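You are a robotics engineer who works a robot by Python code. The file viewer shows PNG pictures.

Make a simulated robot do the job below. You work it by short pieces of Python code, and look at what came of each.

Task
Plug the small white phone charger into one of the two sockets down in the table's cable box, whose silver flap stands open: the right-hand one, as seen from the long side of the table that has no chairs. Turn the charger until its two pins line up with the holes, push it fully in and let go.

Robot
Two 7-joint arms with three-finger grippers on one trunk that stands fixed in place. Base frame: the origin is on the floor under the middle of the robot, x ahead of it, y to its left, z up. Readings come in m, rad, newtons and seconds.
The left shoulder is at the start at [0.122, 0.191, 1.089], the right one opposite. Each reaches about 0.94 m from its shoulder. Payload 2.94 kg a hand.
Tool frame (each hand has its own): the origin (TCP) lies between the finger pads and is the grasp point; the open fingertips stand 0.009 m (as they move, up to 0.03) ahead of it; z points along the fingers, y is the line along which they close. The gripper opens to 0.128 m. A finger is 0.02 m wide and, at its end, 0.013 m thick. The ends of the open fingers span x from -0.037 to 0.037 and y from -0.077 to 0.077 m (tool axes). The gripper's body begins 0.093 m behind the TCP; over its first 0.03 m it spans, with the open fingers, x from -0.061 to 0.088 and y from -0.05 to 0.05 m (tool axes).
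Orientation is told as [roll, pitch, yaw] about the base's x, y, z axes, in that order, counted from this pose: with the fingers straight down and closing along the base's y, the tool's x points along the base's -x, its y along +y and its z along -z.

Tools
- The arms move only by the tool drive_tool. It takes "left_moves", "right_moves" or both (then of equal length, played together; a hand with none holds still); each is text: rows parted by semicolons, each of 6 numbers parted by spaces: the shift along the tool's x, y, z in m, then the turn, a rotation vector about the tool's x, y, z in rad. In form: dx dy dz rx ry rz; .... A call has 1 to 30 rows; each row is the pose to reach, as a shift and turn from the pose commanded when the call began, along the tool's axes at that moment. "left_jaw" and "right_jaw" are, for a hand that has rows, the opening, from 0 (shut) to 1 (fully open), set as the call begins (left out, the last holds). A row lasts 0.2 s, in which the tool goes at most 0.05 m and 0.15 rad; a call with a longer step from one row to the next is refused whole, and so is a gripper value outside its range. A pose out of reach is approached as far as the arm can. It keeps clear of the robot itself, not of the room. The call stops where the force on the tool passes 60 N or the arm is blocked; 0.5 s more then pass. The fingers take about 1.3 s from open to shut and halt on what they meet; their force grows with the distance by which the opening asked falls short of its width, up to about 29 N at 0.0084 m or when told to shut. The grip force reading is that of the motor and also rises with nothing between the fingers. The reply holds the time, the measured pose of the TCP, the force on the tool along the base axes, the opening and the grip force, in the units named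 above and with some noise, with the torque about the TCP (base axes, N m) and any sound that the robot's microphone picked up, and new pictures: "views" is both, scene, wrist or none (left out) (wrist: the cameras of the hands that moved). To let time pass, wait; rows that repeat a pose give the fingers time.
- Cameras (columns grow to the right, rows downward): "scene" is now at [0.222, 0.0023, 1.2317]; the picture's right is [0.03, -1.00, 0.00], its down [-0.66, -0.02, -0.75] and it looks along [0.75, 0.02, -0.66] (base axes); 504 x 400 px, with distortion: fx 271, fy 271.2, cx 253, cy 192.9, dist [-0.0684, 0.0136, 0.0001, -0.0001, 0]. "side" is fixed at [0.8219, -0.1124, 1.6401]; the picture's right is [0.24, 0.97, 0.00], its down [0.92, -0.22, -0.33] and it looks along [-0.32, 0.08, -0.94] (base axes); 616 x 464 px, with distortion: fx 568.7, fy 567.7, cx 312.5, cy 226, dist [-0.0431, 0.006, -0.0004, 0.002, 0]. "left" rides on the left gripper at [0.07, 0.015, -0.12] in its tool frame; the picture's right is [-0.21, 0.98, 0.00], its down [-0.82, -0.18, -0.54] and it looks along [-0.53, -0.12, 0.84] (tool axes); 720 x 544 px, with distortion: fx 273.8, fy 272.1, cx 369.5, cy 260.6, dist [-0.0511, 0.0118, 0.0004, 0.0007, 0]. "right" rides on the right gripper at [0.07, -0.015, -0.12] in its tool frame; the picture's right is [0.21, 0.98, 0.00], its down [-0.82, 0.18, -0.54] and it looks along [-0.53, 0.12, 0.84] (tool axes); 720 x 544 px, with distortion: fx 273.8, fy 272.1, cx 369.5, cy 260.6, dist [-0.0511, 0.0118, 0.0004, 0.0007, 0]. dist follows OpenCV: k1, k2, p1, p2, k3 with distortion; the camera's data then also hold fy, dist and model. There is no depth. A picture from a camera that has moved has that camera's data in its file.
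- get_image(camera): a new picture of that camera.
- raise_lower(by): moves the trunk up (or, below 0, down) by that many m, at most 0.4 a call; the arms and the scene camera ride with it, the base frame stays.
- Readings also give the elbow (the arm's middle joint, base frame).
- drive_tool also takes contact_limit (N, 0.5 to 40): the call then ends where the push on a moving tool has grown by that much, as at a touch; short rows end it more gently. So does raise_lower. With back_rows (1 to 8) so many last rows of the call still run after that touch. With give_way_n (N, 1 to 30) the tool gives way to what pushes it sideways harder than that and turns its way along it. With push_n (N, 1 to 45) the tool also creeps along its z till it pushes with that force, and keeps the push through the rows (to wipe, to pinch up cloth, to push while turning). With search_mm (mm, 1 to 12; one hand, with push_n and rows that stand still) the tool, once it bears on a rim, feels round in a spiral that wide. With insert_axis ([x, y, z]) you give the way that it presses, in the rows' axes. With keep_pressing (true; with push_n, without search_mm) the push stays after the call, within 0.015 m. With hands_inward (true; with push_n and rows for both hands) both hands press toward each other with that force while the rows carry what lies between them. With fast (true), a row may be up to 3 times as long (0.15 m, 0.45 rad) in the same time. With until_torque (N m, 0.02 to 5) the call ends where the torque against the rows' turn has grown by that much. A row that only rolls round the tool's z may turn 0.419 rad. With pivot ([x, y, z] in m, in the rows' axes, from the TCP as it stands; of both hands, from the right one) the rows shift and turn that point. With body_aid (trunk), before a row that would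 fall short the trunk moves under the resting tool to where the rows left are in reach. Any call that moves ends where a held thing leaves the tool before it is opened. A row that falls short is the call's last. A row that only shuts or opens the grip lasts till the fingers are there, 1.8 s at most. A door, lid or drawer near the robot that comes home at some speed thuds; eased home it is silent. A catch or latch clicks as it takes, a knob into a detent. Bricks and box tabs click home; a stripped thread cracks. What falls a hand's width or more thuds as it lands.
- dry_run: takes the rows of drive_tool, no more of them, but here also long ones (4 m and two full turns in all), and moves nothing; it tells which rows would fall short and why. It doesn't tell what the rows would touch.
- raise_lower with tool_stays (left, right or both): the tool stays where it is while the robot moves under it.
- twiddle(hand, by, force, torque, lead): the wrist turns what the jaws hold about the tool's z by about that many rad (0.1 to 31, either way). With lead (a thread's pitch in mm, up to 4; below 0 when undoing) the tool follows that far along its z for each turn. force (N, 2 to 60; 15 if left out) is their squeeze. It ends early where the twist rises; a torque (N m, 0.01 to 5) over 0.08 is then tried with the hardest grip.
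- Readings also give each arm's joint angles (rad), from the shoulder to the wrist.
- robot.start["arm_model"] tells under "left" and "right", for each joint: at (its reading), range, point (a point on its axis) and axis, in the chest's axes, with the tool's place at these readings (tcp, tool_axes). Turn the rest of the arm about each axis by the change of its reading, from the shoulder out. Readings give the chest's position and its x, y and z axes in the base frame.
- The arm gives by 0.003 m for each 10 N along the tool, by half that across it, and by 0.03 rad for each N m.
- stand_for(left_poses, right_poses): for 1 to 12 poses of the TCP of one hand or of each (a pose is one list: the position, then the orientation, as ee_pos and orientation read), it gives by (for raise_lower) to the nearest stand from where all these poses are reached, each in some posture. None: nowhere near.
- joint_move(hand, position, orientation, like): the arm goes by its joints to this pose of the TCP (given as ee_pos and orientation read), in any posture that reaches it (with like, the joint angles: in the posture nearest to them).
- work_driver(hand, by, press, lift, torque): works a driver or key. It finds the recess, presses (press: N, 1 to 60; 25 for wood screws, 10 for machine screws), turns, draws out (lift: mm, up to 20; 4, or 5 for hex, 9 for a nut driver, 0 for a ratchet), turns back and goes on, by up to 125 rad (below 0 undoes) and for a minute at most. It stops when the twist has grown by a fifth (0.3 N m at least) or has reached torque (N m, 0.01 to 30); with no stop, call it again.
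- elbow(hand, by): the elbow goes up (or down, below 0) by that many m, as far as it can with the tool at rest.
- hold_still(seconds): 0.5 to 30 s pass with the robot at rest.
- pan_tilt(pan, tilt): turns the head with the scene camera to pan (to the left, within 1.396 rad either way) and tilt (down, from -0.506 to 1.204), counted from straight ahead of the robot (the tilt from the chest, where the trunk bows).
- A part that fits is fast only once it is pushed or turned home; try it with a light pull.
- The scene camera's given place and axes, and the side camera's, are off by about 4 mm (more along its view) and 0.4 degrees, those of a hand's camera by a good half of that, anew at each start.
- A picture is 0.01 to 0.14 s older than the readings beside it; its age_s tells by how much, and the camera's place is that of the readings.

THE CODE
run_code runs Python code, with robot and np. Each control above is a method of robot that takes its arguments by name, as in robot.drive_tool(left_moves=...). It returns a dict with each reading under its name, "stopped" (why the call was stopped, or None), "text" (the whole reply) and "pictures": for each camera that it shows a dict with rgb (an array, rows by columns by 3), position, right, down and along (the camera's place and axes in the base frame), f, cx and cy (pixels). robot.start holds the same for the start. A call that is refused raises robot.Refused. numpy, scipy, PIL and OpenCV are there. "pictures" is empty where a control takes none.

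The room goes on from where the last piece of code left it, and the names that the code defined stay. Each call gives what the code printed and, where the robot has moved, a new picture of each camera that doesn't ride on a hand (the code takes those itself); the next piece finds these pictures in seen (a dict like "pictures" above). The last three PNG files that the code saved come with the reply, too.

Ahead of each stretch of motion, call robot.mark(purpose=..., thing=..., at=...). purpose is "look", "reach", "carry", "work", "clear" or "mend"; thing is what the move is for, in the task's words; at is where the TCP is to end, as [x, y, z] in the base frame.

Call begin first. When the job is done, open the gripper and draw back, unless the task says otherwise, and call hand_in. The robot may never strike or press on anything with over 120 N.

Request:
begin()

```text
The code runs in /workdir/runs/start0.
t: 0.0
left_ee_pos: [0.4426, 0.2059, 1.0397]
left_orientation: [0.0, -0.001, 0.0]
left_wrist_force: [-0.6, 0.0, -0.1]
left_moment: [-0.01, 0.01, 0.0]
left_gripper_width: 0.1278
left_grasp_force: 0.1
left_joint angles: [1.742, 1.442, -0.463, 2.206, -1.154, 2.011, -1.841]
left_elbow: [0.3388, 0.4828, 1.1246]
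right_ee_pos: [0.5201, -0.2694, 0.9809]
right_orientation: [0.0, -0.002, -0.002]
right_wrist_force: [0.3, -0.3, -0.3]
right_moment: [-0.01, 0.0, -0.02]
right_gripper_width: 0.1281
right_grasp_force: 0.0
right_joint angles: [1.55, 1.504, -0.506, 2.011, -1.388, 1.902, -2.203]
right_elbow: [0.3118, -0.5056, 1.1025]
trunk travel left (down, up): [-0.295, 0.252]
chest position: [0.074, 0.0001, 1.0929]
chest axes: [[0.8213, -0.0002, -0.5705], [0.0002, 1.0, 0.0], [0.5705, -0.0001, 0.8213]]
head pan, tilt: [0.026, 0.724]
at 0 s; pictures: scene, side
```

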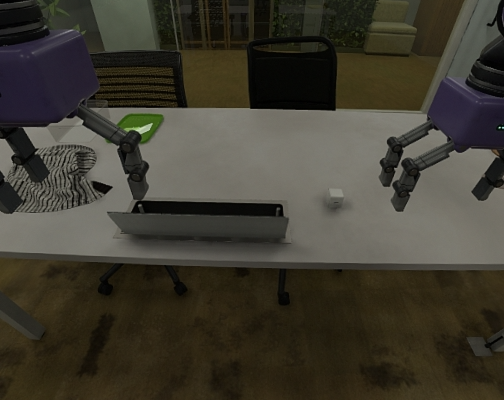

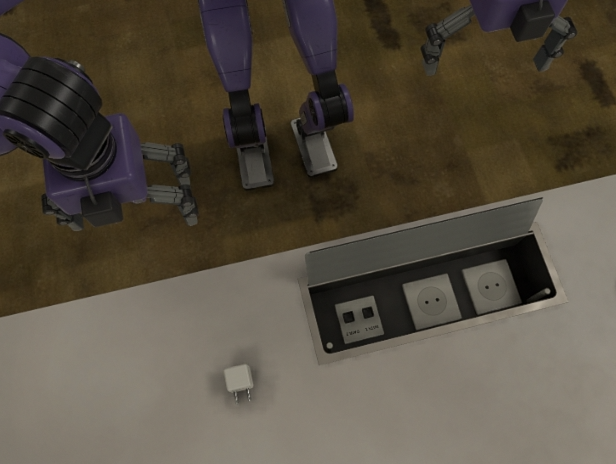

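```python
import cv2, json
from PIL import Image
print(robot.start.keys())
print(robot.start['arm_model'])
P={}
for c in ['scene','side','left','right']:
    r=robot.get_image(camera=c)
    p=r['pictures'][c]; P[c]=p
    print(c,{k:v for k,v in p.items() if k!='rgb'})
def crop(p,x0,y0,x1,y1,s,name):
    im=p['rgb'] if isinstance(p,dict) else p
    c=im[y0:y1,x0:x1]
    c=cv2.resize(c,None,fx=s,fy=s,interpolation=cv2.INTER_CUBIC)
    Image.fromarray(c.astype(np.uint8)).save(name)
crop(P['side'],290,180,590,380,4,'a.png')
Image.fromarray(P['right']['rgb']).save('b.png')
Image.fromarray(P['left']['rgb']).save('c.png')
```

```text
dict_keys(['stopped', 'text', 't', 'left_ee_pos', 'left_orientation', 'left_wrist_force', 'left_moment', 'left_gripper_width', 'left_grasp_force', 'left_joint angles', 'left_elbow', 'right_ee_pos', 'right_orientation', 'right_wrist_force', 'right_moment', 'right_gripper_width', 'right_grasp_force', 'right_joint angles', 'right_elbow', 'trunk travel left (down, up)', 'chest position', 'chest axes', 'head pan, tilt', 'pictures', 'arm_model'])
{'left': {'at': [1.74271, 1.44182, -0.46321, 2.20575, -1.15384, 2.00992, -1.84097], 'range': [[-1.15192, 2.96706], [-0.40143, 2.56563], [-2.56563, 2.56563], [0.03491, 2.51327], [-2.86234, 2.86234], [-2.00713, 2.00713], [-3.00197, 3.00197]], 'point': [[0.02, 0.1256, 0.0], [0.0412, 0.1911, 0.0241], [0.086, 0.2837, 0.0609], [0.1982, 0.4853, 0.1734], [0.2084, 0.4044, 0.2501], [0.1983, 0.2052, 0.3615], [0.2297, 0.2052, 0.3163]], 'axis': [[0.0, -0.9553, -0.2955], [-0.171, -0.2912, 0.9413], [-0.4099, -0.8477, -0.3367], [0.878, -0.2666, -0.3977], [0.0439, 0.872, -0.4875], [0.7914, 0.2674, 0.5497], [-0.5705, 0.0003, 0.8213]], 'slides': [False, False, False, False, False, False, False], 'tcp': [0.3341, 0.2051, 0.166], 'tool_axes':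 [[-0.8213, -0.0004, -0.5705], [-0.0002, 1.0, -0.0005], [0.5705, -0.0003, -0.8213]]}, 'right': {'at': [1.55038, 1.50517, -0.50545, 2.01079, -1.38719, 1.90258, -2.20243], 'range': [[-1.15192, 2.96706], [-0.40143, 2.56563], [-2.56563, 2.56563], [0.03491, 2.51327], [-2.86234, 2.86234], [-2.00713, 2.00713], [-3.00197, 3.00197]], 'point': [[0.02, -0.1256, 0.0], [0.0416, -0.1923, 0.0202], [0.0806, -0.29, 0.0496], [0.1864, -0.5047, 0.1423], [0.2321, -0.4425, 0.2234], [0.2945, -0.2684, 0.3576], [0.3259, -0.2684, 0.3124]], 'axis': [[0.0, -0.9553, 0.2955], [-0.0205, -0.2955, -0.9551], [0.3574, -0.8944, 0.269], [-0.807, -0.1508, 0.5709], [0.273, 0.762, 0.5872], [-0.6621, 0.5917, -0.4599], [0.5709, 0.0007, -0.821]], 'slides': [False, False, False, False, False, False, False], 'tcp': [0.4304, -0.2682, 0.1622], 'tool_axes': [[-0.821, 0.0015, -0.5709], [0.0009, 1.0, 0.0014], [0.5709, 0.0007, -0.821]]}}
scene {'position': array([0.222 , 0.0023, 1.2317]), 'right': array([ 0.0268, -0.9996,  0.    ]), 'down': array([-0.663 , -0.0178, -0.7484]), 'along': array([ 0.7482,  0.02  , -0.6632]), 'f': 271.0, 'cx': 253.0, 'cy': 192.9, 'fy': 271.2, 'dist': array([-0.0684,  0.0136,  0.0001, -0.0001,  0.    ]), 'model': 'radial', 'age_s': 0.023}
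side {'position': array([ 0.8219, -0.1124,  1.6401]), 'right': array([0.2363, 0.9717, 0.    ]), 'down': array([ 0.9182, -0.2233, -0.3272]), 'along': array([-0.3179,  0.0773, -0.945 ]), 'f': 568.7, 'cx': 312.5, 'cy': 226.0, 'fy': 567.7, 'dist': array([-0.0431,  0.006 , -0.0004,  0.002 ,  0.    ]), 'model': 'radial', 'age_s': 0.026}
left {'position': array([0.3732, 0.2197, 1.1599]), 'right': array([ 0.2148,  0.9767, -0.001 ]), 'down': array([ 0.8216, -0.1801,  0.5408]), 'along': array([ 0.528 , -0.117 , -0.8411]), 'f': 273.8, 'cx': 369.5, 'cy': 260.6, 'fy': 272.1, 'dist': array([-0.0511,  0.0118,  0.0004,  0.0007,  0.    ]), 'model': 'radial', 'age_s': 0.032}
right {'position': array([ 0.4511, -0.2834,  1.1007]), 'right': array([-0.2129,  0.9771,  0.0016]), 'down': array([0.8216, 0.1782, 0.5414]), 'along': array([ 0.5288,  0.1166, -0.8407]), 'f': 273.8, 'cx': 369.5, 'cy': 260.6, 'fy': 272.1, 'dist': array([-0.0511,  0.0118,  0.0004,  0.0007,  0.    ]), 'model': 'radial', 'age_s': 0.033}
at 0 s; pictures: a.png, b.png, c.png
```

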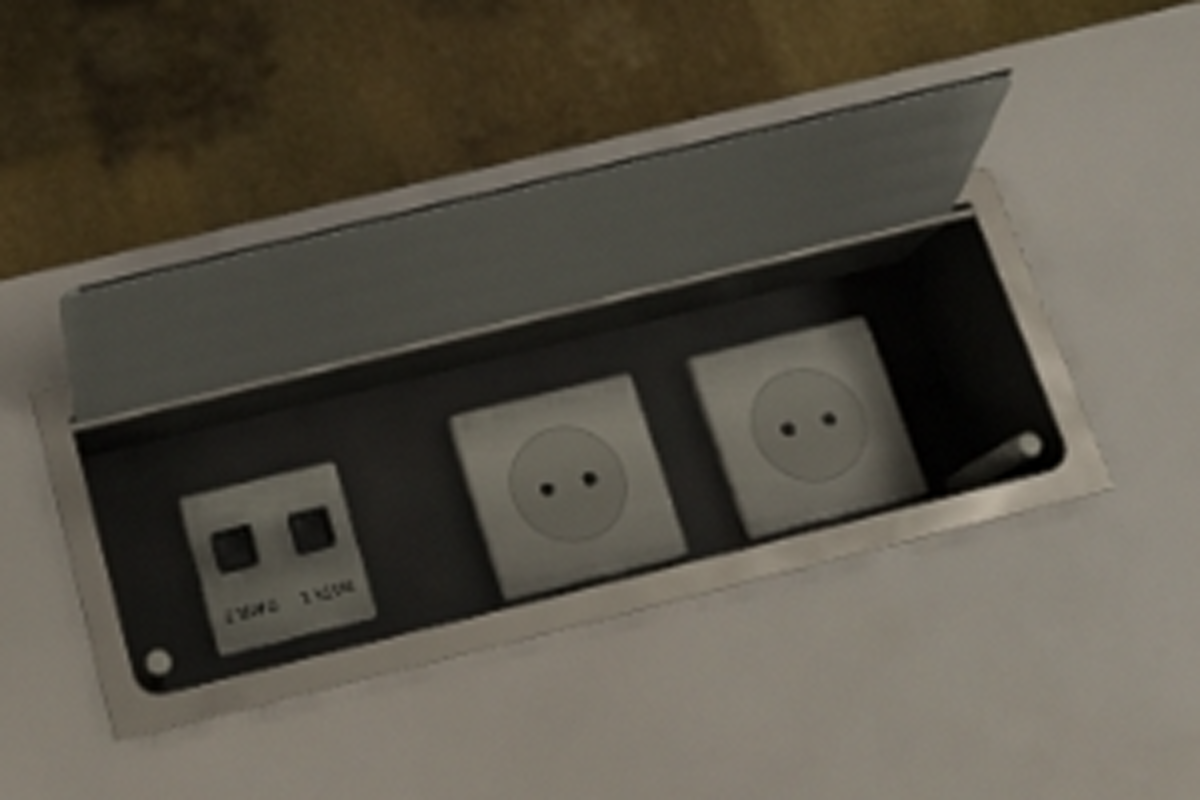

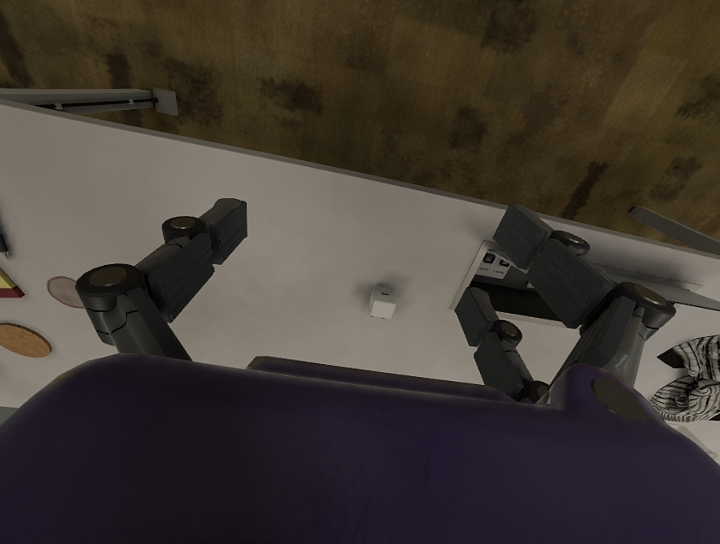

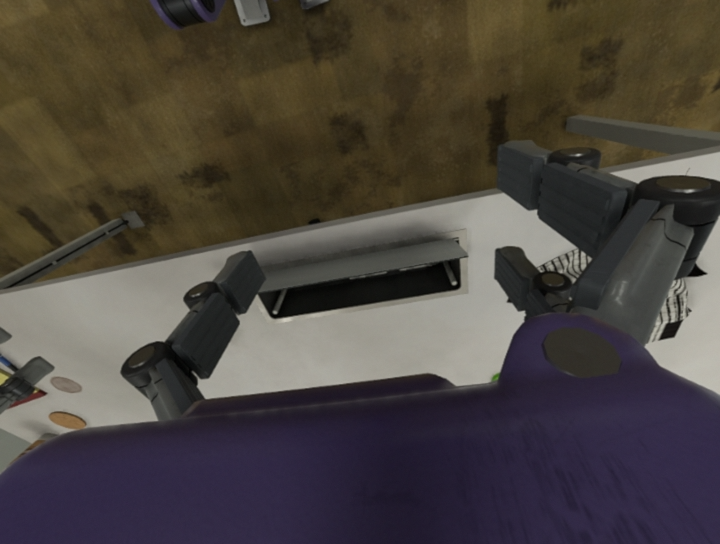

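```python
def avg(c,n=8):
    ps=[robot.get_image(camera=c)['pictures'][c] for _ in range(n)]
    p=dict(ps[-1]); p['rgb']=np.mean([q['rgb'].astype(np.float32) for q in ps],0)
    return p
def crop(p,x0,y0,x1,y1,s,name,gain=None):
    im=p['rgb'] if isinstance(p,dict) else p
    c=im[y0:y1,x0:x1].astype(np.float32)
    c=cv2.resize(c,None,fx=s,fy=s,interpolation=cv2.INTER_CUBIC)
    if gain is None: gain=250/np.percentile(c,99.8)
    c=np.clip(c*gain,0,255).astype(np.uint8)
    if name: Image.fromarray(c).save(name)
    return c
for c in ['scene','side','left','right']: P[c]=avg(c)
P0=dict(P)
crop(P['side'],210,350,270,410,15,'a.png')
crop(P['right'],355,270,415,330,15,'b.png')
crop(P['scene'],315,178,355,218,20,'c.png')
```

```text
at 0 s; pictures: a.png, b.png, c.png
```

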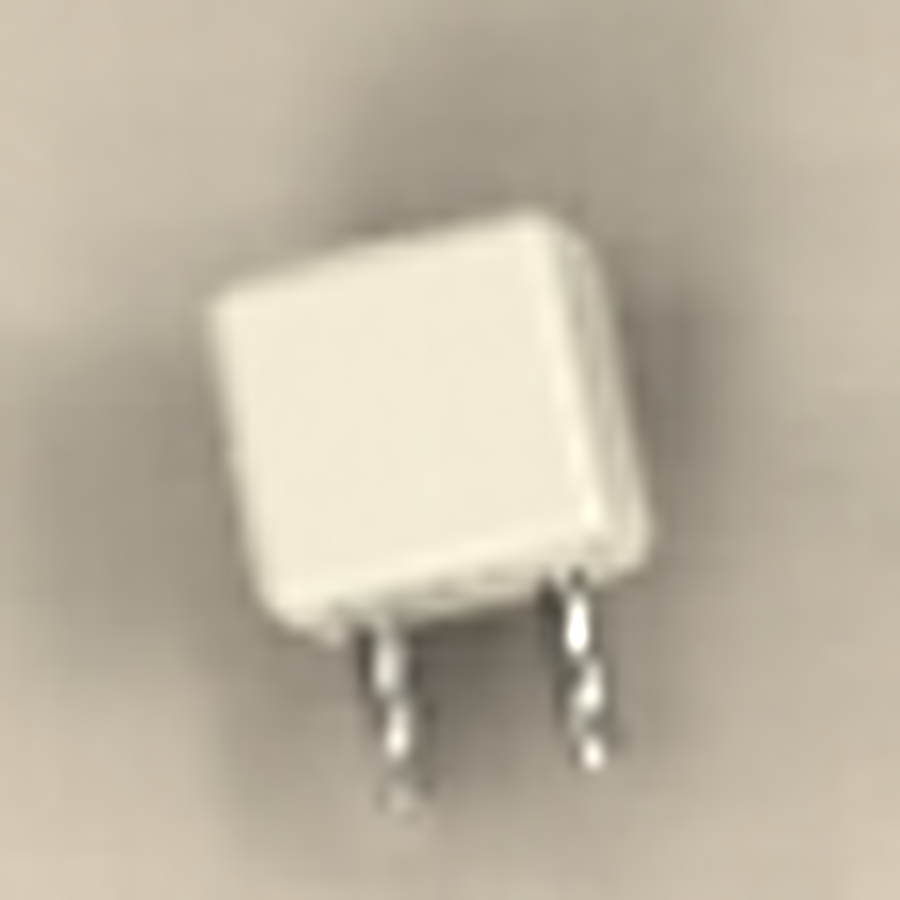

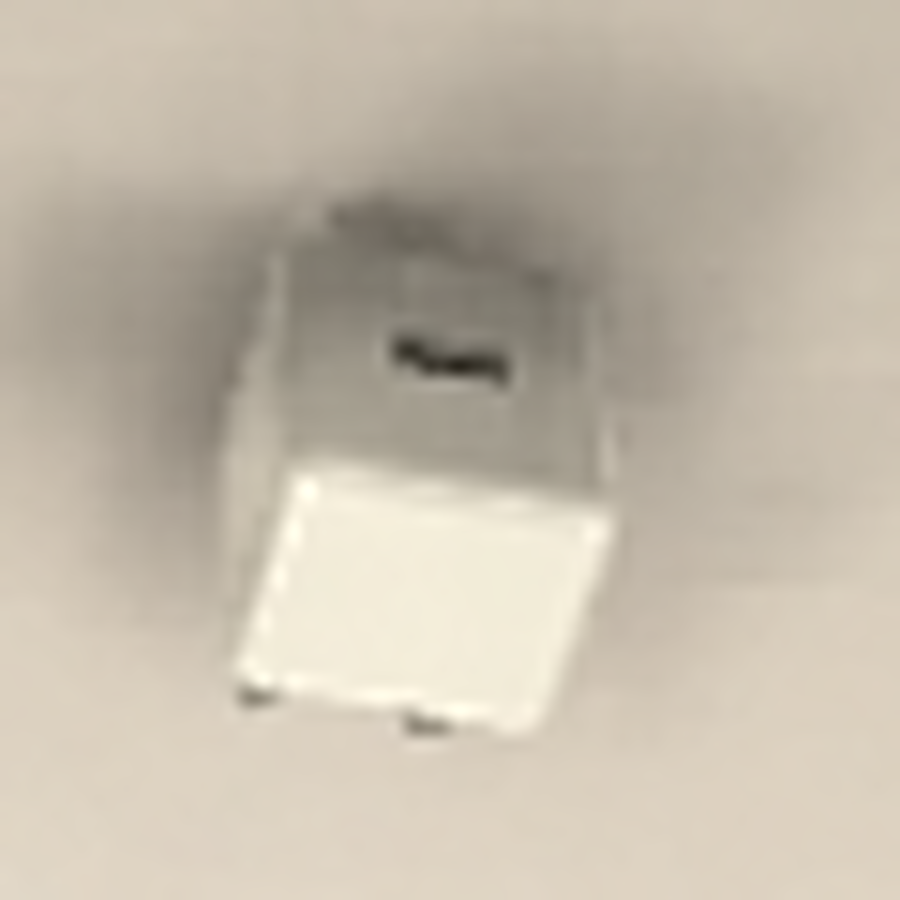

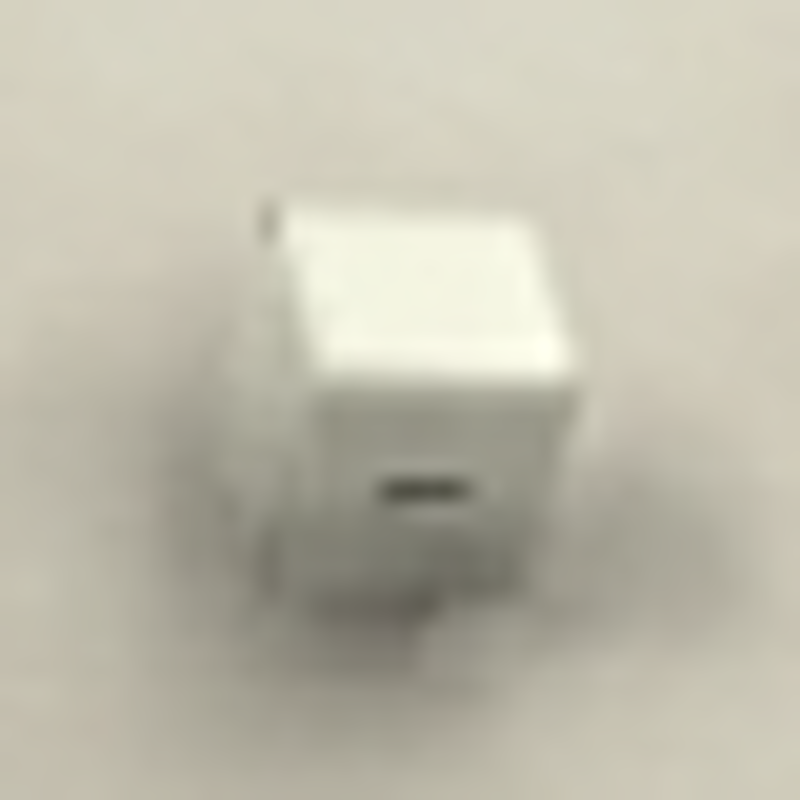

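```python
from scipy.spatial.transform import Rotation as Rot
from scipy.optimize import least_squares
def K(p): return np.array([[p['f'],0,p['cx']],[0,p['fy'],p['cy']],[0,0,1.]])
def Rc(p): return np.array([p['right'],p['down'],p['along']]).T
def ray(p,uv):
    n=cv2.undistortPointsIter(np.array([[uv]],float),K(p),np.array(p['dist']),None,None,(3,50,1e-9))[0,0] if hasattr(cv2,'undistortPointsIter') else cv2.undistortPoints(np.array([[uv]],float),K(p),np.array(p['dist']))[0,0]
    d=Rc(p)@np.array([n[0],n[1],1]); return np.array(p['position']),d/np.linalg.norm(d)
def proj(p,X):
    X=np.atleast_2d(X); c=(X-p['position'])@Rc(p)
    return cv2.projectPoints(c,np.zeros(3),np.zeros(3),K(p),np.array(p['dist']))[0][:,0]
def tri(obs):
    A=np.zeros((3,3));b=np.zeros(3)
    for p,uv in obs:
        o,d=ray(p,uv);M=np.eye(3)-np.outer(d,d);A+=M;b+=M@o
    X=np.linalg.solve(A,b)
    return X,[np.round(proj(p,X)[0]-uv,1) for p,uv in obs]
def onz(p,uv,z):
    o,d=ray(p,uv);return o+d*(z-o[2])/d[2]
def cu(x0,y0,s,u,v): return (x0+(u+.5)/s-.5,y0+(v+.5)/s-.5)
np.set_printoptions(precision=4,suppress=True,linewidth=150)
S=lambda u,v:(P['side'],cu(210,350,15,u,v))
Rr=lambda u,v:(P['right'],cu(355,270,15,u,v))
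C=lambda u,v:(P['scene'],cu(315,178,20,u,v))
print('near right',tri([S(208,295),Rr(293,460),C(580,380)]))
print('near left',tri([S(545,207),Rr(618,512),C(315,378)]))
print('far left',tri([S(610,535),Rr(537,735),C(280,203)]))
print('far right',tri([S(270,622),Rr(233,678),C(530,215)]))
print('usb',tri([Rr(450,360),C(425,490)]))
crop(P['scene'],100,185,305,255,6,'a.png')
crop(P['left'],245,215,485,335,5,'b.png')
crop(P['right'],440,210,720,350,5,'c.png')
```

```text
near right (array([ 0.7216, -0.2166,  0.7813]), [array([4.5, 0.3]), array([0.1, 0.1]), array([2.9, 0.3])])
near left (array([ 0.7208, -0.1826,  0.7819]), [array([4.4, 0.1]), array([ 0., -0.]), array([2.7, 0.2])])
far left (array([ 0.7528, -0.1832,  0.783 ]), [array([ 4.1, -0. ]), array([-0.1,  0.1]), array([2.3, 0.2])])
far right (array([ 0.7532, -0.2166,  0.7813]), [array([4.6, 0. ]), array([-0.3,  0.2]), array([2.5, 0.3])])
usb (array([ 0.7281, -0.1971,  0.7549]), [array([0.1, 1. ]), array([0.2, 0.6])])
at 0 s; pictures: a.png, b.png, c.png
```

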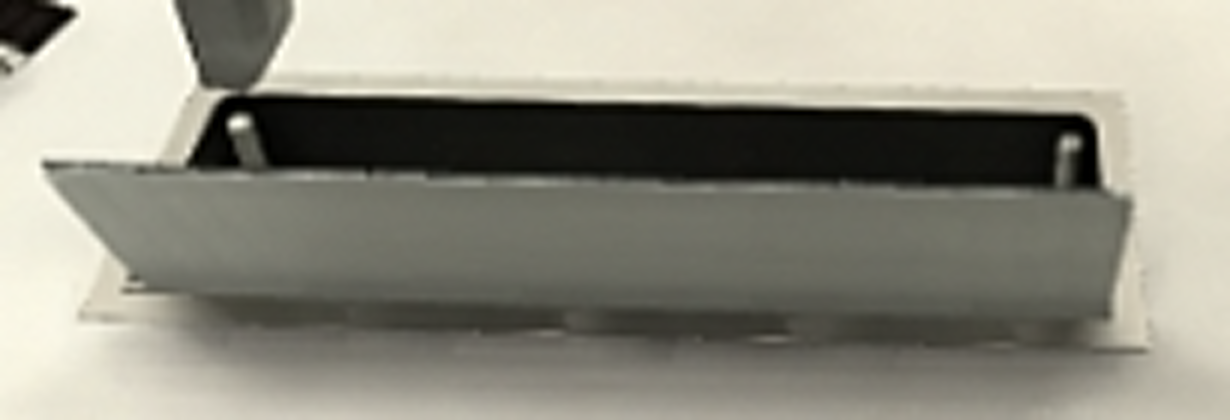

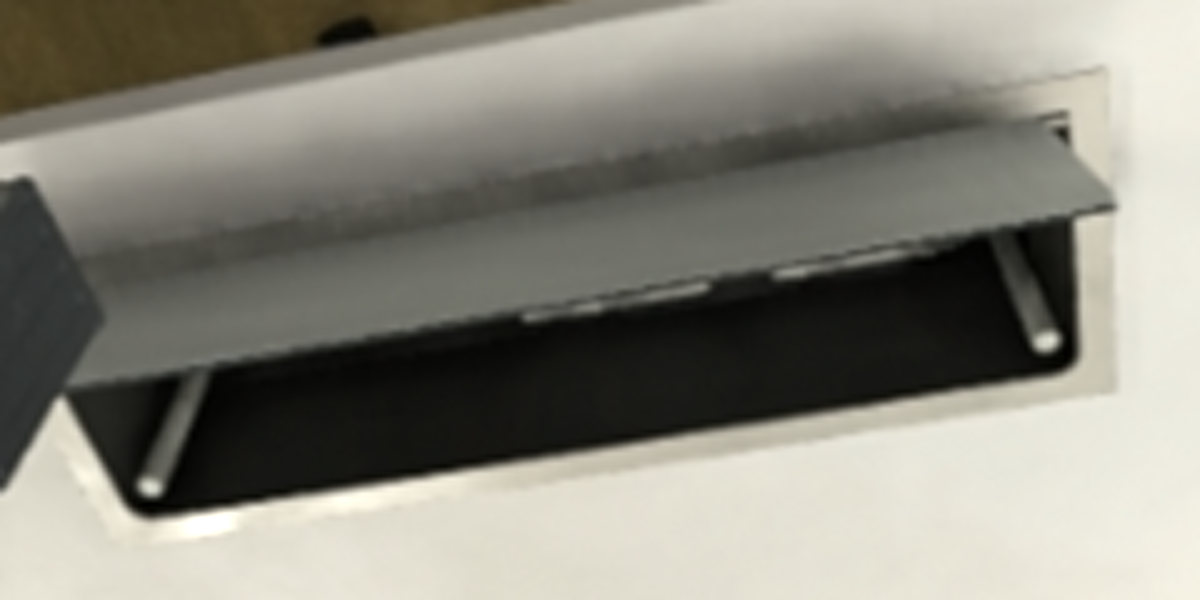

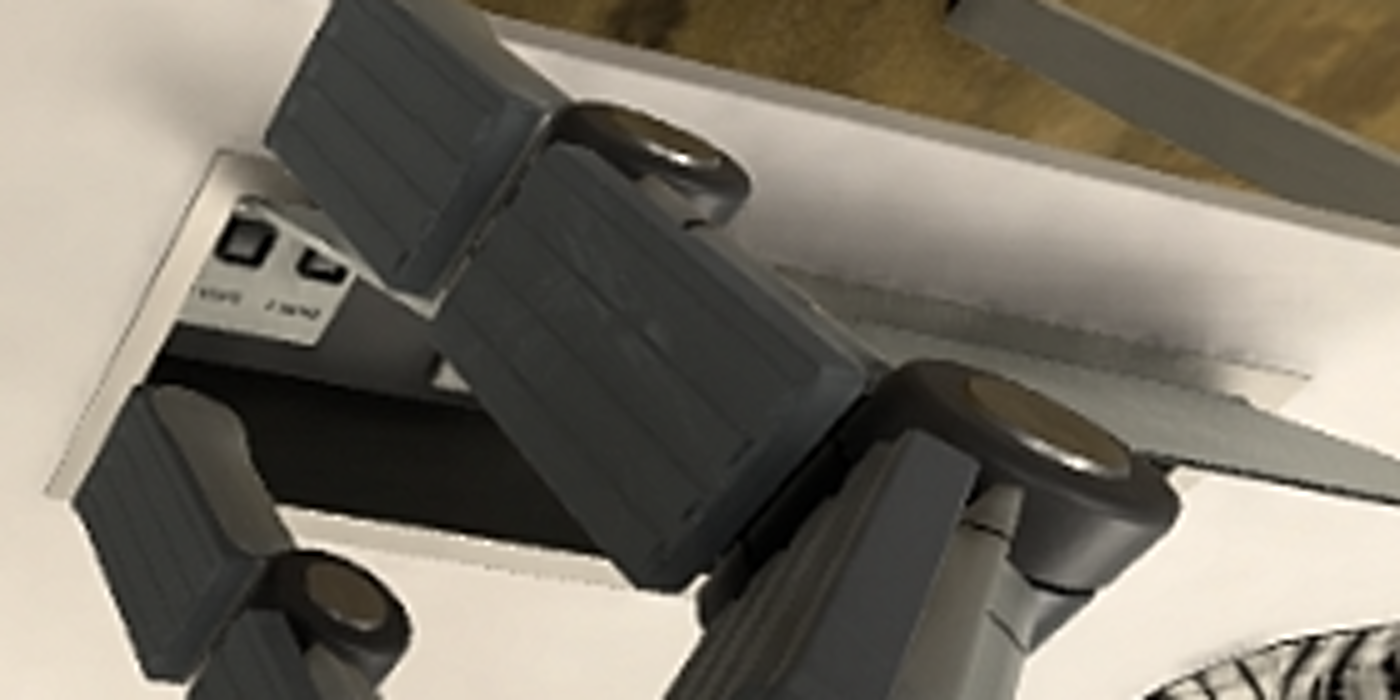

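```python
sb=lambda u,v:('side',cu(290,180,4,u,v)); cb=lambda u,v:('scene',cu(100,185,6,u,v))
lb=lambda u,v:('left',cu(245,215,5,u,v)); rb=lambda u,v:('right',cu(440,210,5,u,v))
s_=lambda u,v:('side',cu(210,350,15,u,v)); r_=lambda u,v:('right',cu(355,270,15,u,v)); c_=lambda u,v:('scene',cu(315,178,20,u,v))
OBS={
'fr_nr':[sb(33,395),cb(1150,350),rb(219,150)],
'fr_fr':[sb(115,740),cb(1128,92),rb(45,495)],
'fr_fl':[sb(1112,487),lb(1116,390)],
'fr_nl':[sb(985,168),cb(78,318),lb(1107,67),rb(1312,377)],
'post_r':[sb(158,662),cb(1071,141),lb(150,487)],
'post_l':[sb(1029,443),cb(240,122),lb(1046,340)],
'flap_r':[sb(60,293),cb(1131,196)],
'flap_l':[sb(1012,70),cb(43,161),lb(1116,207)],
'in_nl':[sb(975,205),cb(122,291),lb(1070,112)],
'jack1':[sb(235,547),rb(245,241)],
'data_fl':[sb(376,616),rb(316,345)],
's1_fr':[sb(506,600),rb(432,385),lb(526,323)],
's1_fl':[sb(687,552),lb(710,290)],
'c_nr':[s_(208,295),r_(293,460),c_(580,380)],
'c_nl':[s_(545,207),r_(618,512),c_(315,378)],
'c_fl':[s_(610,535),r_(537,735),c_(280,203)],
'c_fr':[s_(270,622),r_(233,678),c_(530,215)],
'usb':[r_(450,360),c_(425,490)],
}
def adj(p,d):
    q=dict(p);R=Rot.from_rotvec(d[3:]).as_matrix()
    q['position']=p['position']+d[:3]
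    for k in ['right','down','along']: q[k]=R@p[k]
    return q
def BA(P,OBS,sig):
    cams=list(sig);names=list(OBS)
    X0=np.array([tri([(P[c],uv) for c,uv in OBS[n]])[0] for n in names])
    def f(x):
        Q={c:adj(P[c],x[6*i:6*i+6]) for i,c in enumerate(cams)}
        X=x[6*len(cams):].reshape(-1,3);r=[]
        for n,Xi in zip(names,X):
            for c,uv in OBS[n]: r+=list((proj(Q[c],Xi)[0]-uv)/0.4)
        for i,c in enumerate(cams): r+=list(x[6*i:6*i+3]/sig[c][0])+list(x[6*i+3:6*i+6]/sig[c][1])
        return np.array(r)
    s=least_squares(f,np.r_[np.zeros(6*len(cams)),X0.ravel()],loss='soft_l1',x_scale=0.001)
    x=s.x
    Q={c:adj(P[c],x[6*i:6*i+6]) for i,c in enumerate(cams)}
    X=dict(zip(names,x[6*len(cams):].reshape(-1,3)))
    for i,c in enumerate(cams): print(c,x[6*i:6*i+6])
    for n in names: print(n,X[n],[np.round(proj(Q[c],X[n])[0]-uv,1).tolist() for c,uv in OBS[n]])
    return Q,X
Q,X=BA(P0,OBS,{'side':(.004,.006),'scene':(.004,.006),'left':(.002,.0035),'right':(.002,.0035)})
z=X['s1_fr'][2]
for uv in [(547,489),(589,478),(452,416),(630,374)]: print(onz(Q['side'],sb(*uv)[1],z))
```

```text
side [-0.0004  0.0007  0.0005  0.0059  0.0012  0.0015]
scene [-0.0062 -0.0025  0.0048 -0.0033 -0.0016 -0.0026]
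left [ 0.0015 -0.0001 -0.002   0.0006  0.0019  0.0012]
right [-0.0002  0.0005  0.0005  0.0004 -0.0014 -0.0004]
fr_nr [ 0.6013 -0.078   0.7485] [[-0.1, 0.0], [-0.4, -0.5], [-0.0, -0.2]]
fr_fr [ 0.7414 -0.0786  0.7495] [[-0.2, -0.0], [-0.7, -0.0], [-0.0, 0.0]]
fr_fl [0.7401 0.3319 0.7518] [[0.1, -0.0], [-0.1, -0.0]]
fr_nl [0.6002 0.3323 0.7507] [[0.7, -0.1], [0.1, 0.1], [-0.3, -0.0], [-0.0, -0.0]]
post_r [ 0.7157 -0.0548  0.744 ] [[-0.2, -0.1], [0.1, -0.0], [0.4, 0.1]]
post_l [0.7146 0.3082 0.7463] [[-0.0, 0.0], [0.0, 0.0], [0.1, 0.0]]
flap_r [ 0.5897 -0.0629  0.843 ] [[0.2, -0.0], [0.2, 0.0]]
flap_l [0.5896 0.3069 0.8479] [[-0.1, 0.1], [-0.3, 0.2], [-0.0, 0.2]]
in_nl [0.6146 0.3205 0.751 ] [[-0.3, 0.0], [0.0, -0.2], [0.3, -0.1]]
jack1 [ 0.6681 -0.0064  0.672 ] [[-0.1, 0.2], [0.3, -0.1]]
data_fl [0.7098 0.0453 0.6685] [[0.1, -0.1], [-0.2, 0.0]]
s1_fr [0.7168 0.1001 0.6718] [[-0.1, -0.0], [-0.0, 0.2], [0.1, -0.2]]
s1_fl [0.7158 0.1819 0.6729] [[0.2, 0.0], [-0.3, -0.1]]
c_nr [ 0.7189 -0.2168  0.7854] [[0.1, 0.1], [0.1, -0.0], [0.4, 0.0]]
c_nl [ 0.7183 -0.183   0.7859] [[0.1, 0.1], [0.1, -0.1], [0.3, -0.1]]
c_fl [ 0.7503 -0.1833  0.7866] [[-0.1, 0.0], [0.0, 0.1], [-0.1, 0.1]]
c_fr [ 0.7506 -0.2167  0.7851] [[0.2, -0.1], [-0.2, 0.1], [0.0, 0.1]]
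usb [ 0.7179 -0.2     0.7668] [[0.0, 0.1], [0.0, 0.1]]
[0.6751 0.1315 0.6718]
[0.6748 0.1506 0.6718]
[0.6344 0.1007 0.6718]
[0.6346 0.1823 0.6718]
at 0 s; pictures: none, as the robot has not moved
```

```python
crop(P['side'],0,40,230,250,5,'a.png',gain=2.2)
crop(P['scene'],364,30,504,220,6,'b.png',gain=2.0)
crop(P['scene'],0,10,170,220,5,'c.png',gain=2.0)
for uv in [(0,317),(300,249),(615,175)]: print(onz(Q['side'],uv,0.749))
for uv in [(160,693),(600,580),(1045,474),(75,432),(975,215)]: print(onz(Q['side'],sb(*uv)[1],0.750))
for uv in [(385,625),(403,815),(570,575),(597,775)]: print(onz(Q['side'],s_(*uv)[1],0.767))
```

```text
[ 0.5536 -0.5546  0.749 ]
[ 0.5541 -0.0632  0.749 ]
[0.5511 0.4988 0.749 ]
[ 0.7283 -0.0572  0.75  ]
[0.7266 0.1213 0.75  ]
[0.7285 0.3082 0.75  ]
[ 0.6205 -0.065   0.75  ]
[0.6186 0.3198 0.75  ]
[ 0.7521 -0.2082  0.767 ]
[ 0.7703 -0.21    0.767 ]
[ 0.7516 -0.1894  0.767 ]
[ 0.771  -0.1907  0.767 ]
at 0 s; pictures: a.png, b.png, c.png
```

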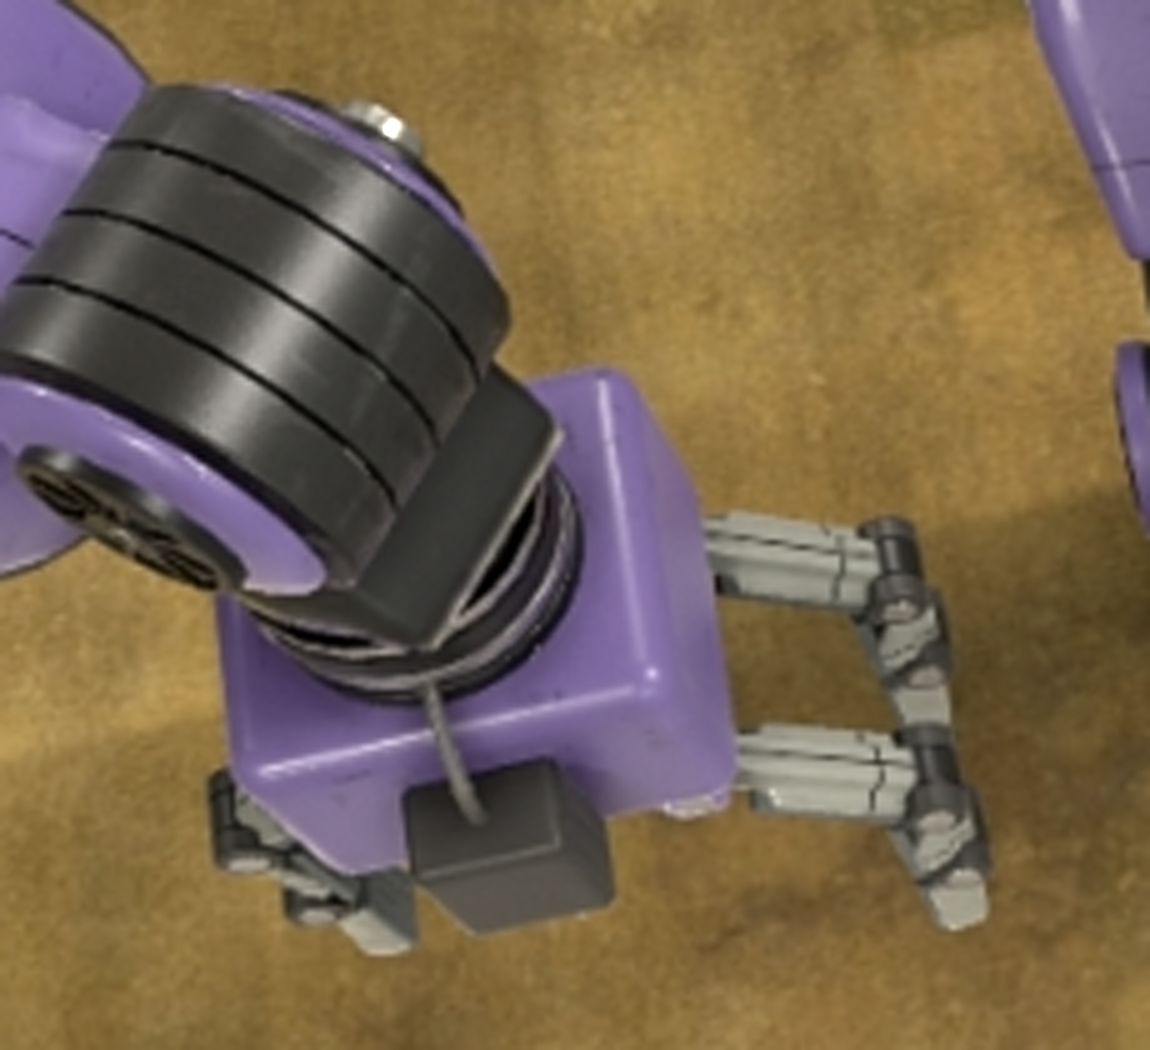

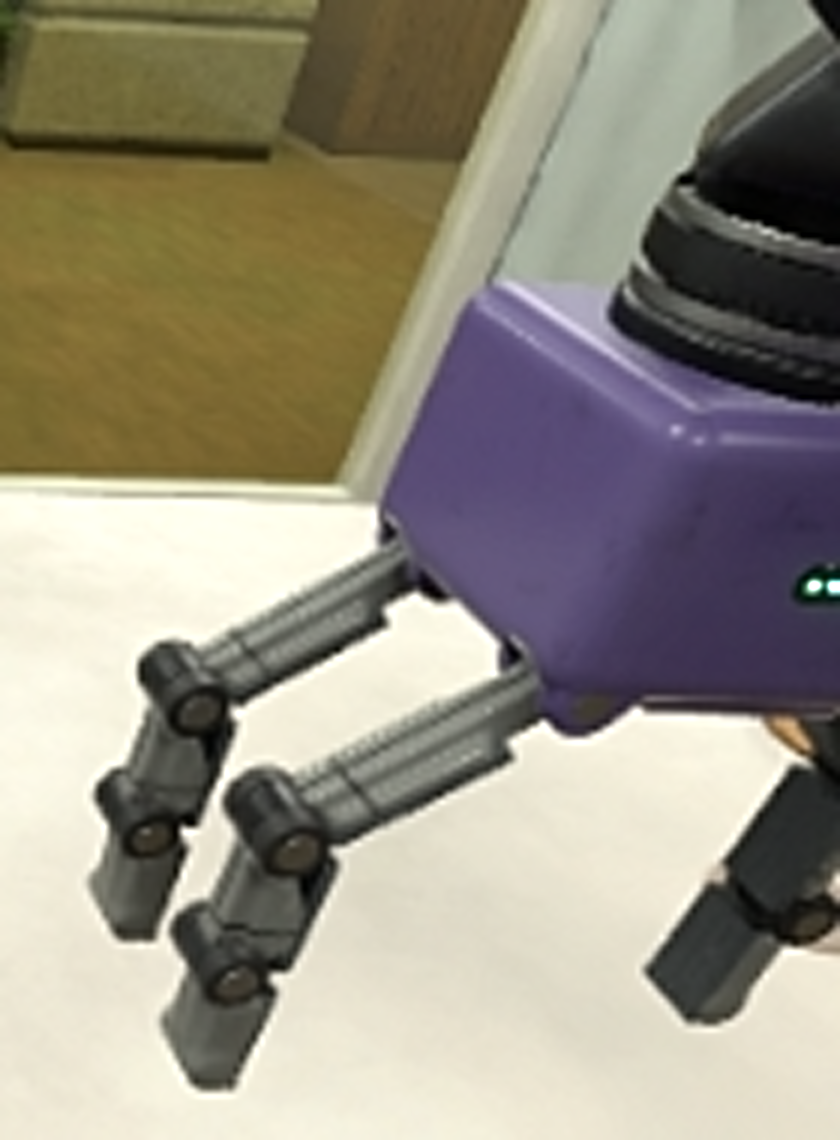

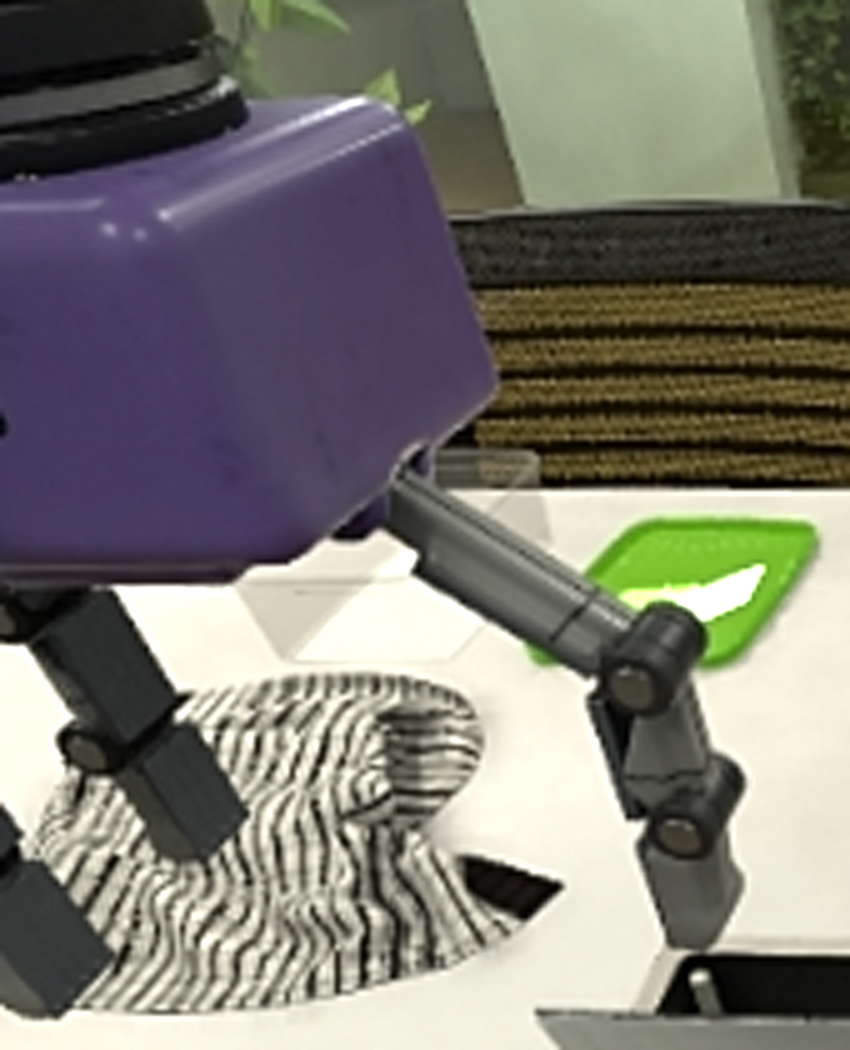

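```python
R0=np.diag([-1.,1,-1])
def Rof(o): return Rot.from_euler('xyz',o).as_matrix()@R0
def oof(R): return Rot.from_matrix(R@R0.T).as_euler('xyz')
st=robot.start
pR=np.array(st['right_ee_pos']);RR=Rof(st['right_orientation'])
tl=lambda X:RR.T@(X-pR)
sc=lambda u,v:(Q['scene'],cu(364,30,6,u,v)); rr=lambda u,v:(Q['right'],cu(440,210,5,u,v)); sd=lambda u,v:(Q['side'],cu(0,40,5,u,v))
for n,o in {'A k1':[sc(296,852),rr(1048,420)],'A k2':[sc(232,984),rr(660,143)],'B k2':[sc(148,838),rr(345,592)],'T k2':[sc(812,921),(Q['right'],(181,224))],
 'body top -x+y':[sc(490,292),sd(652,676)],'body top +x+y':[sc(680,432),sd(605,378)],'B tip':[sc(135,935),sd(962,920)],'B k1c':[sc(182,685),sd(935,780)],'A k1c':[sc(275,820),sd(895,565)]}.items():
    Xx,e=tri(o);print(n,tl(Xx),e)
def onplane(p,uv,n,d):
    o,r=ray(p,uv);o=tl(o);r=RR.T@r;n=np.array(n);return o+r*(d-o@n)/(r@n)
for uv in [(265,143),(393,290),(505,100),(135,385),(75,500),(145,672),(225,555)]: print(uv,onplane(*rr(*uv),[0,1,0],0.064))
for uv in [(408,790),(555,762),(572,838),(420,875),(478,932),(612,905)]: print('box',uv,onplane(*sd(*uv),[1,0,0],-0.055),onplane(*sd(*uv),[1,0,0],-0.075))
crop(P['right'],60,180,300,380,5,'a.png',gain=2.5)
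crop(P['left'],480,120,720,400,4,'b.png',gain=2.0)
```

```text
A k1 [ 0.0378  0.078  -0.0604] [array([-0.1, -0.2]), array([-0.2, -0.8])]
A k2 [ 0.0371  0.0778 -0.0238] [array([-0.2, -0.4]), array([-0.2, -1.2])]
B k2 [-0.0165  0.0777 -0.0237] [array([-0. , -0.2]), array([-0.1, -0.6])]
T k2 [ 0.0093 -0.0773 -0.0231] [array([-0.4, -0.2]), array([-0.9, -1.1])]
body top -x+y [-0.0355  0.0398 -0.1503] [array([-0.3,  0.1]), array([-0.3, -0.1])]
body top +x+y [ 0.0331  0.0397 -0.1499] [array([ 1.1, -0.2]), array([0.9, 0.5])]
B tip [-0.0312  0.0656  0.0195] [array([-2.4, -0.1]), array([-2.8, -0.6])]
B k1c [-0.0286  0.078  -0.0592] [array([-0.8,  0. ]), array([-0.9, -0.2])]
A k1c [ 0.0269  0.0782 -0.0603] [array([-0.4, -0. ]), array([-0.3, -0.1])]
(265, 143) [0.0174 0.064  0.0054]
(393, 290) [ 0.0182  0.064  -0.0233]
(505, 100) [ 0.037   0.064  -0.0229]
(135, 385) [-0.0163  0.064   0.0062]
(75, 500) [-0.035   0.064   0.0061]
(145, 672) [-0.0342  0.064  -0.022 ]
(225, 555) [-0.0152  0.064  -0.0228]
box (408, 790) [-0.055  -0.0055 -0.163 ] [-0.075   0.0077 -0.2031]
box (555, 762) [-0.055   0.0221 -0.1613] [-0.075   0.0331 -0.2016]
box (572, 838) [-0.055   0.014  -0.1262] [-0.075   0.0256 -0.1693]
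box (420, 875) [-0.055  -0.0177 -0.1244] [-0.075  -0.0035 -0.1677]
box (478, 932) [-0.055  -0.0182 -0.0899] [-0.075  -0.0039 -0.1359]
box (612, 905) [-0.055   0.0104 -0.0886] [-0.075   0.0223 -0.1348]
at 0 s; pictures: a.png, b.png
```

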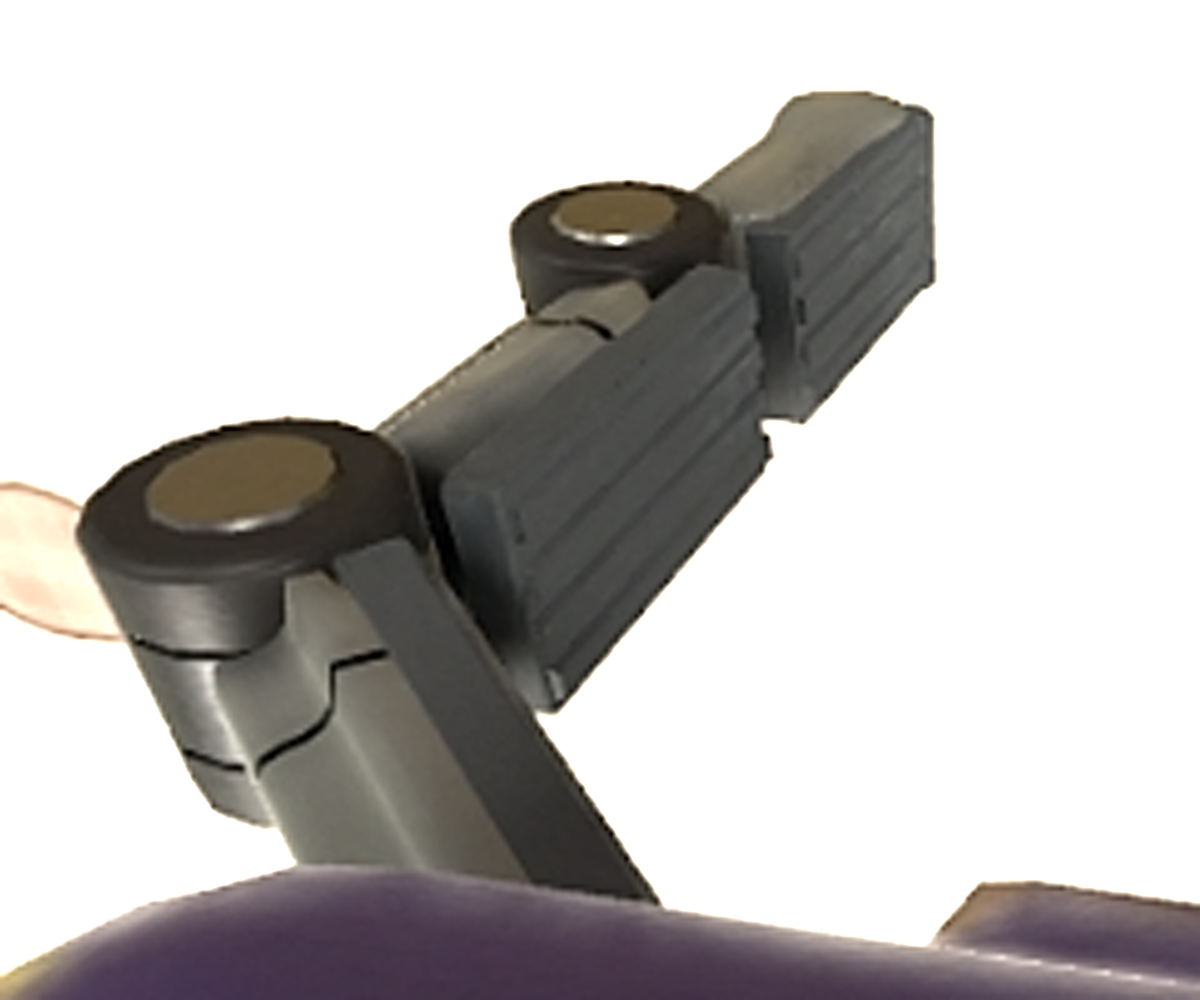

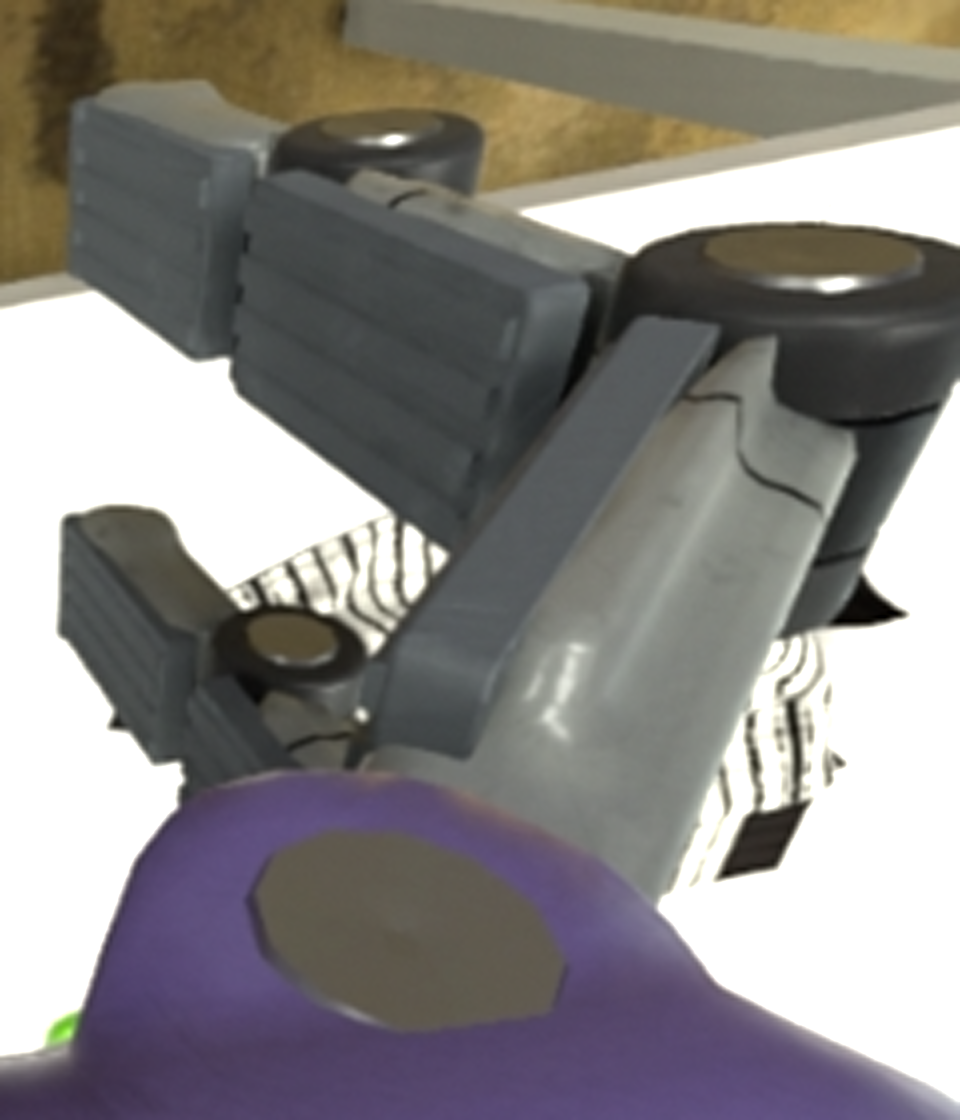

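```python
from scipy.spatial.transform import Slerp
last=robot.start
def pose(h,r=None):
    r=r or last
    return np.array(r[h+'_ee_pos'],float),Rof(r[h+'_orientation'])
def rows_of(p0,R0_,poses):
    return '; '.join(' '.join('%.5f'%v for v in np.r_[R0_.T@(p-p0),Rot.from_matrix(R0_.T@R).as_rotvec()]) for p,R in poses)
def bez(pts,s):
    pts=[np.array(p,float) for p in pts]
    while len(pts)>1: pts=[a+(b-a)*s for a,b in zip(pts,pts[1:])]
    return pts[0]
def path(p0,Ra,p1,Rb,n,via=(),rend=1.0):
    rv=Rot.from_matrix(Ra.T@Rb).as_rotvec();out=[]
    sm=lambda t:(lambda u:u*u*(3-2*u))(min(1,t))
    for i in range(1,n+1):
        out.append((bez([p0,*via,p1],sm(i/n)),Ra@Rot.from_rotvec(rv*sm(i/n/rend)).as_matrix()))
    return out
def show(r,hs=('left','right')):
    print('t',r['t'],'stopped',r['stopped'])
    for h in hs: print(h,r[h+'_ee_pos'],r[h+'_orientation'],'F',r[h+'_wrist_force'],'M',r[h+'_moment'],'w',r[h+'_gripper_width'],'g',r[h+'_grasp_force'],'q',r[h+'_joint angles'])
Rz=lambda a:Rot.from_euler('z',a).as_matrix()
pr,Rr_=pose('right');pl,Rl_=pose('left')
for yaw,c in [(-0.6,[0.66,-0.02,0.95]),(-0.8,[0.66,0.0,0.95]),(-0.3,[0.70,-0.02,0.95])]:
    c=np.array(c);a=Rz(yaw)@[1,0,0];b=Rz(yaw)@[0,1,0]
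    RL=np.array([-b,[0,0,-1],a]).T;RRh=Rz(yaw)@R0
    d=robot.dry_run(right_moves=rows_of(pr,Rr_,[(np.array([.734,-.2,.86]),R0),(np.array([.734,-.2,.785]),R0),(c+[0,0,.018],RRh),(c+[0,0,.018],RRh),(c+[0,-.15,.1],RRh),(c+[0,-.2,.1],RRh),(c+[0,-.2,.1],RRh)]),
       left_moves=rows_of(pl,Rl_,[(pl,Rl_),(pl,Rl_),(c-a*.09,RL),(c-a*.018,RL),(c-a*.018,RL),(np.array([.675,.141,.88]),Rz(np.pi/2)@R0),(np.array([.675,.141,.705]),Rz(np.pi/2)@R0)]))
    print(yaw,d['text'])
```

```text
-0.6 right hand would fall short: row 1, 3, 4, 5, 6, 7 (row 1: the arm would meet the robot's body; short by 0.052 m and 0.0 rad; the last pose is in reach with the trunk moved by 0.15 m; with body_aid the robot looks for a place from which the rows are in reach)
-0.8 right hand would fall short: row 1, 3, 4, 5, 6, 7 (row 1: the arm would meet the robot's body; short by 0.052 m and 0.0 rad; the last pose is in reach with the trunk moved by 0.15 m; with body_aid the robot looks for a place from which the rows are in reach)
-0.3 left hand would fall short: row 3, 4, 5, 6 (row 3: joint 4 at its end (1 is at the shoulder); short by 0.112 m and 0.803 rad; another posture of the arm reaches the last pose; with body_aid the robot looks for a place from which the rows are in reach)
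right hand would fall short: row 1, 3, 4, 5, 6, 7 (row 1: the arm would meet the robot's body; short by 0.052 m and 0.0 rad; the last pose is in reach with the trunk moved by 0.15 m; with body_aid the robot looks for a place from which the rows are in reach)
at 0 s; pictures: scene, side
```

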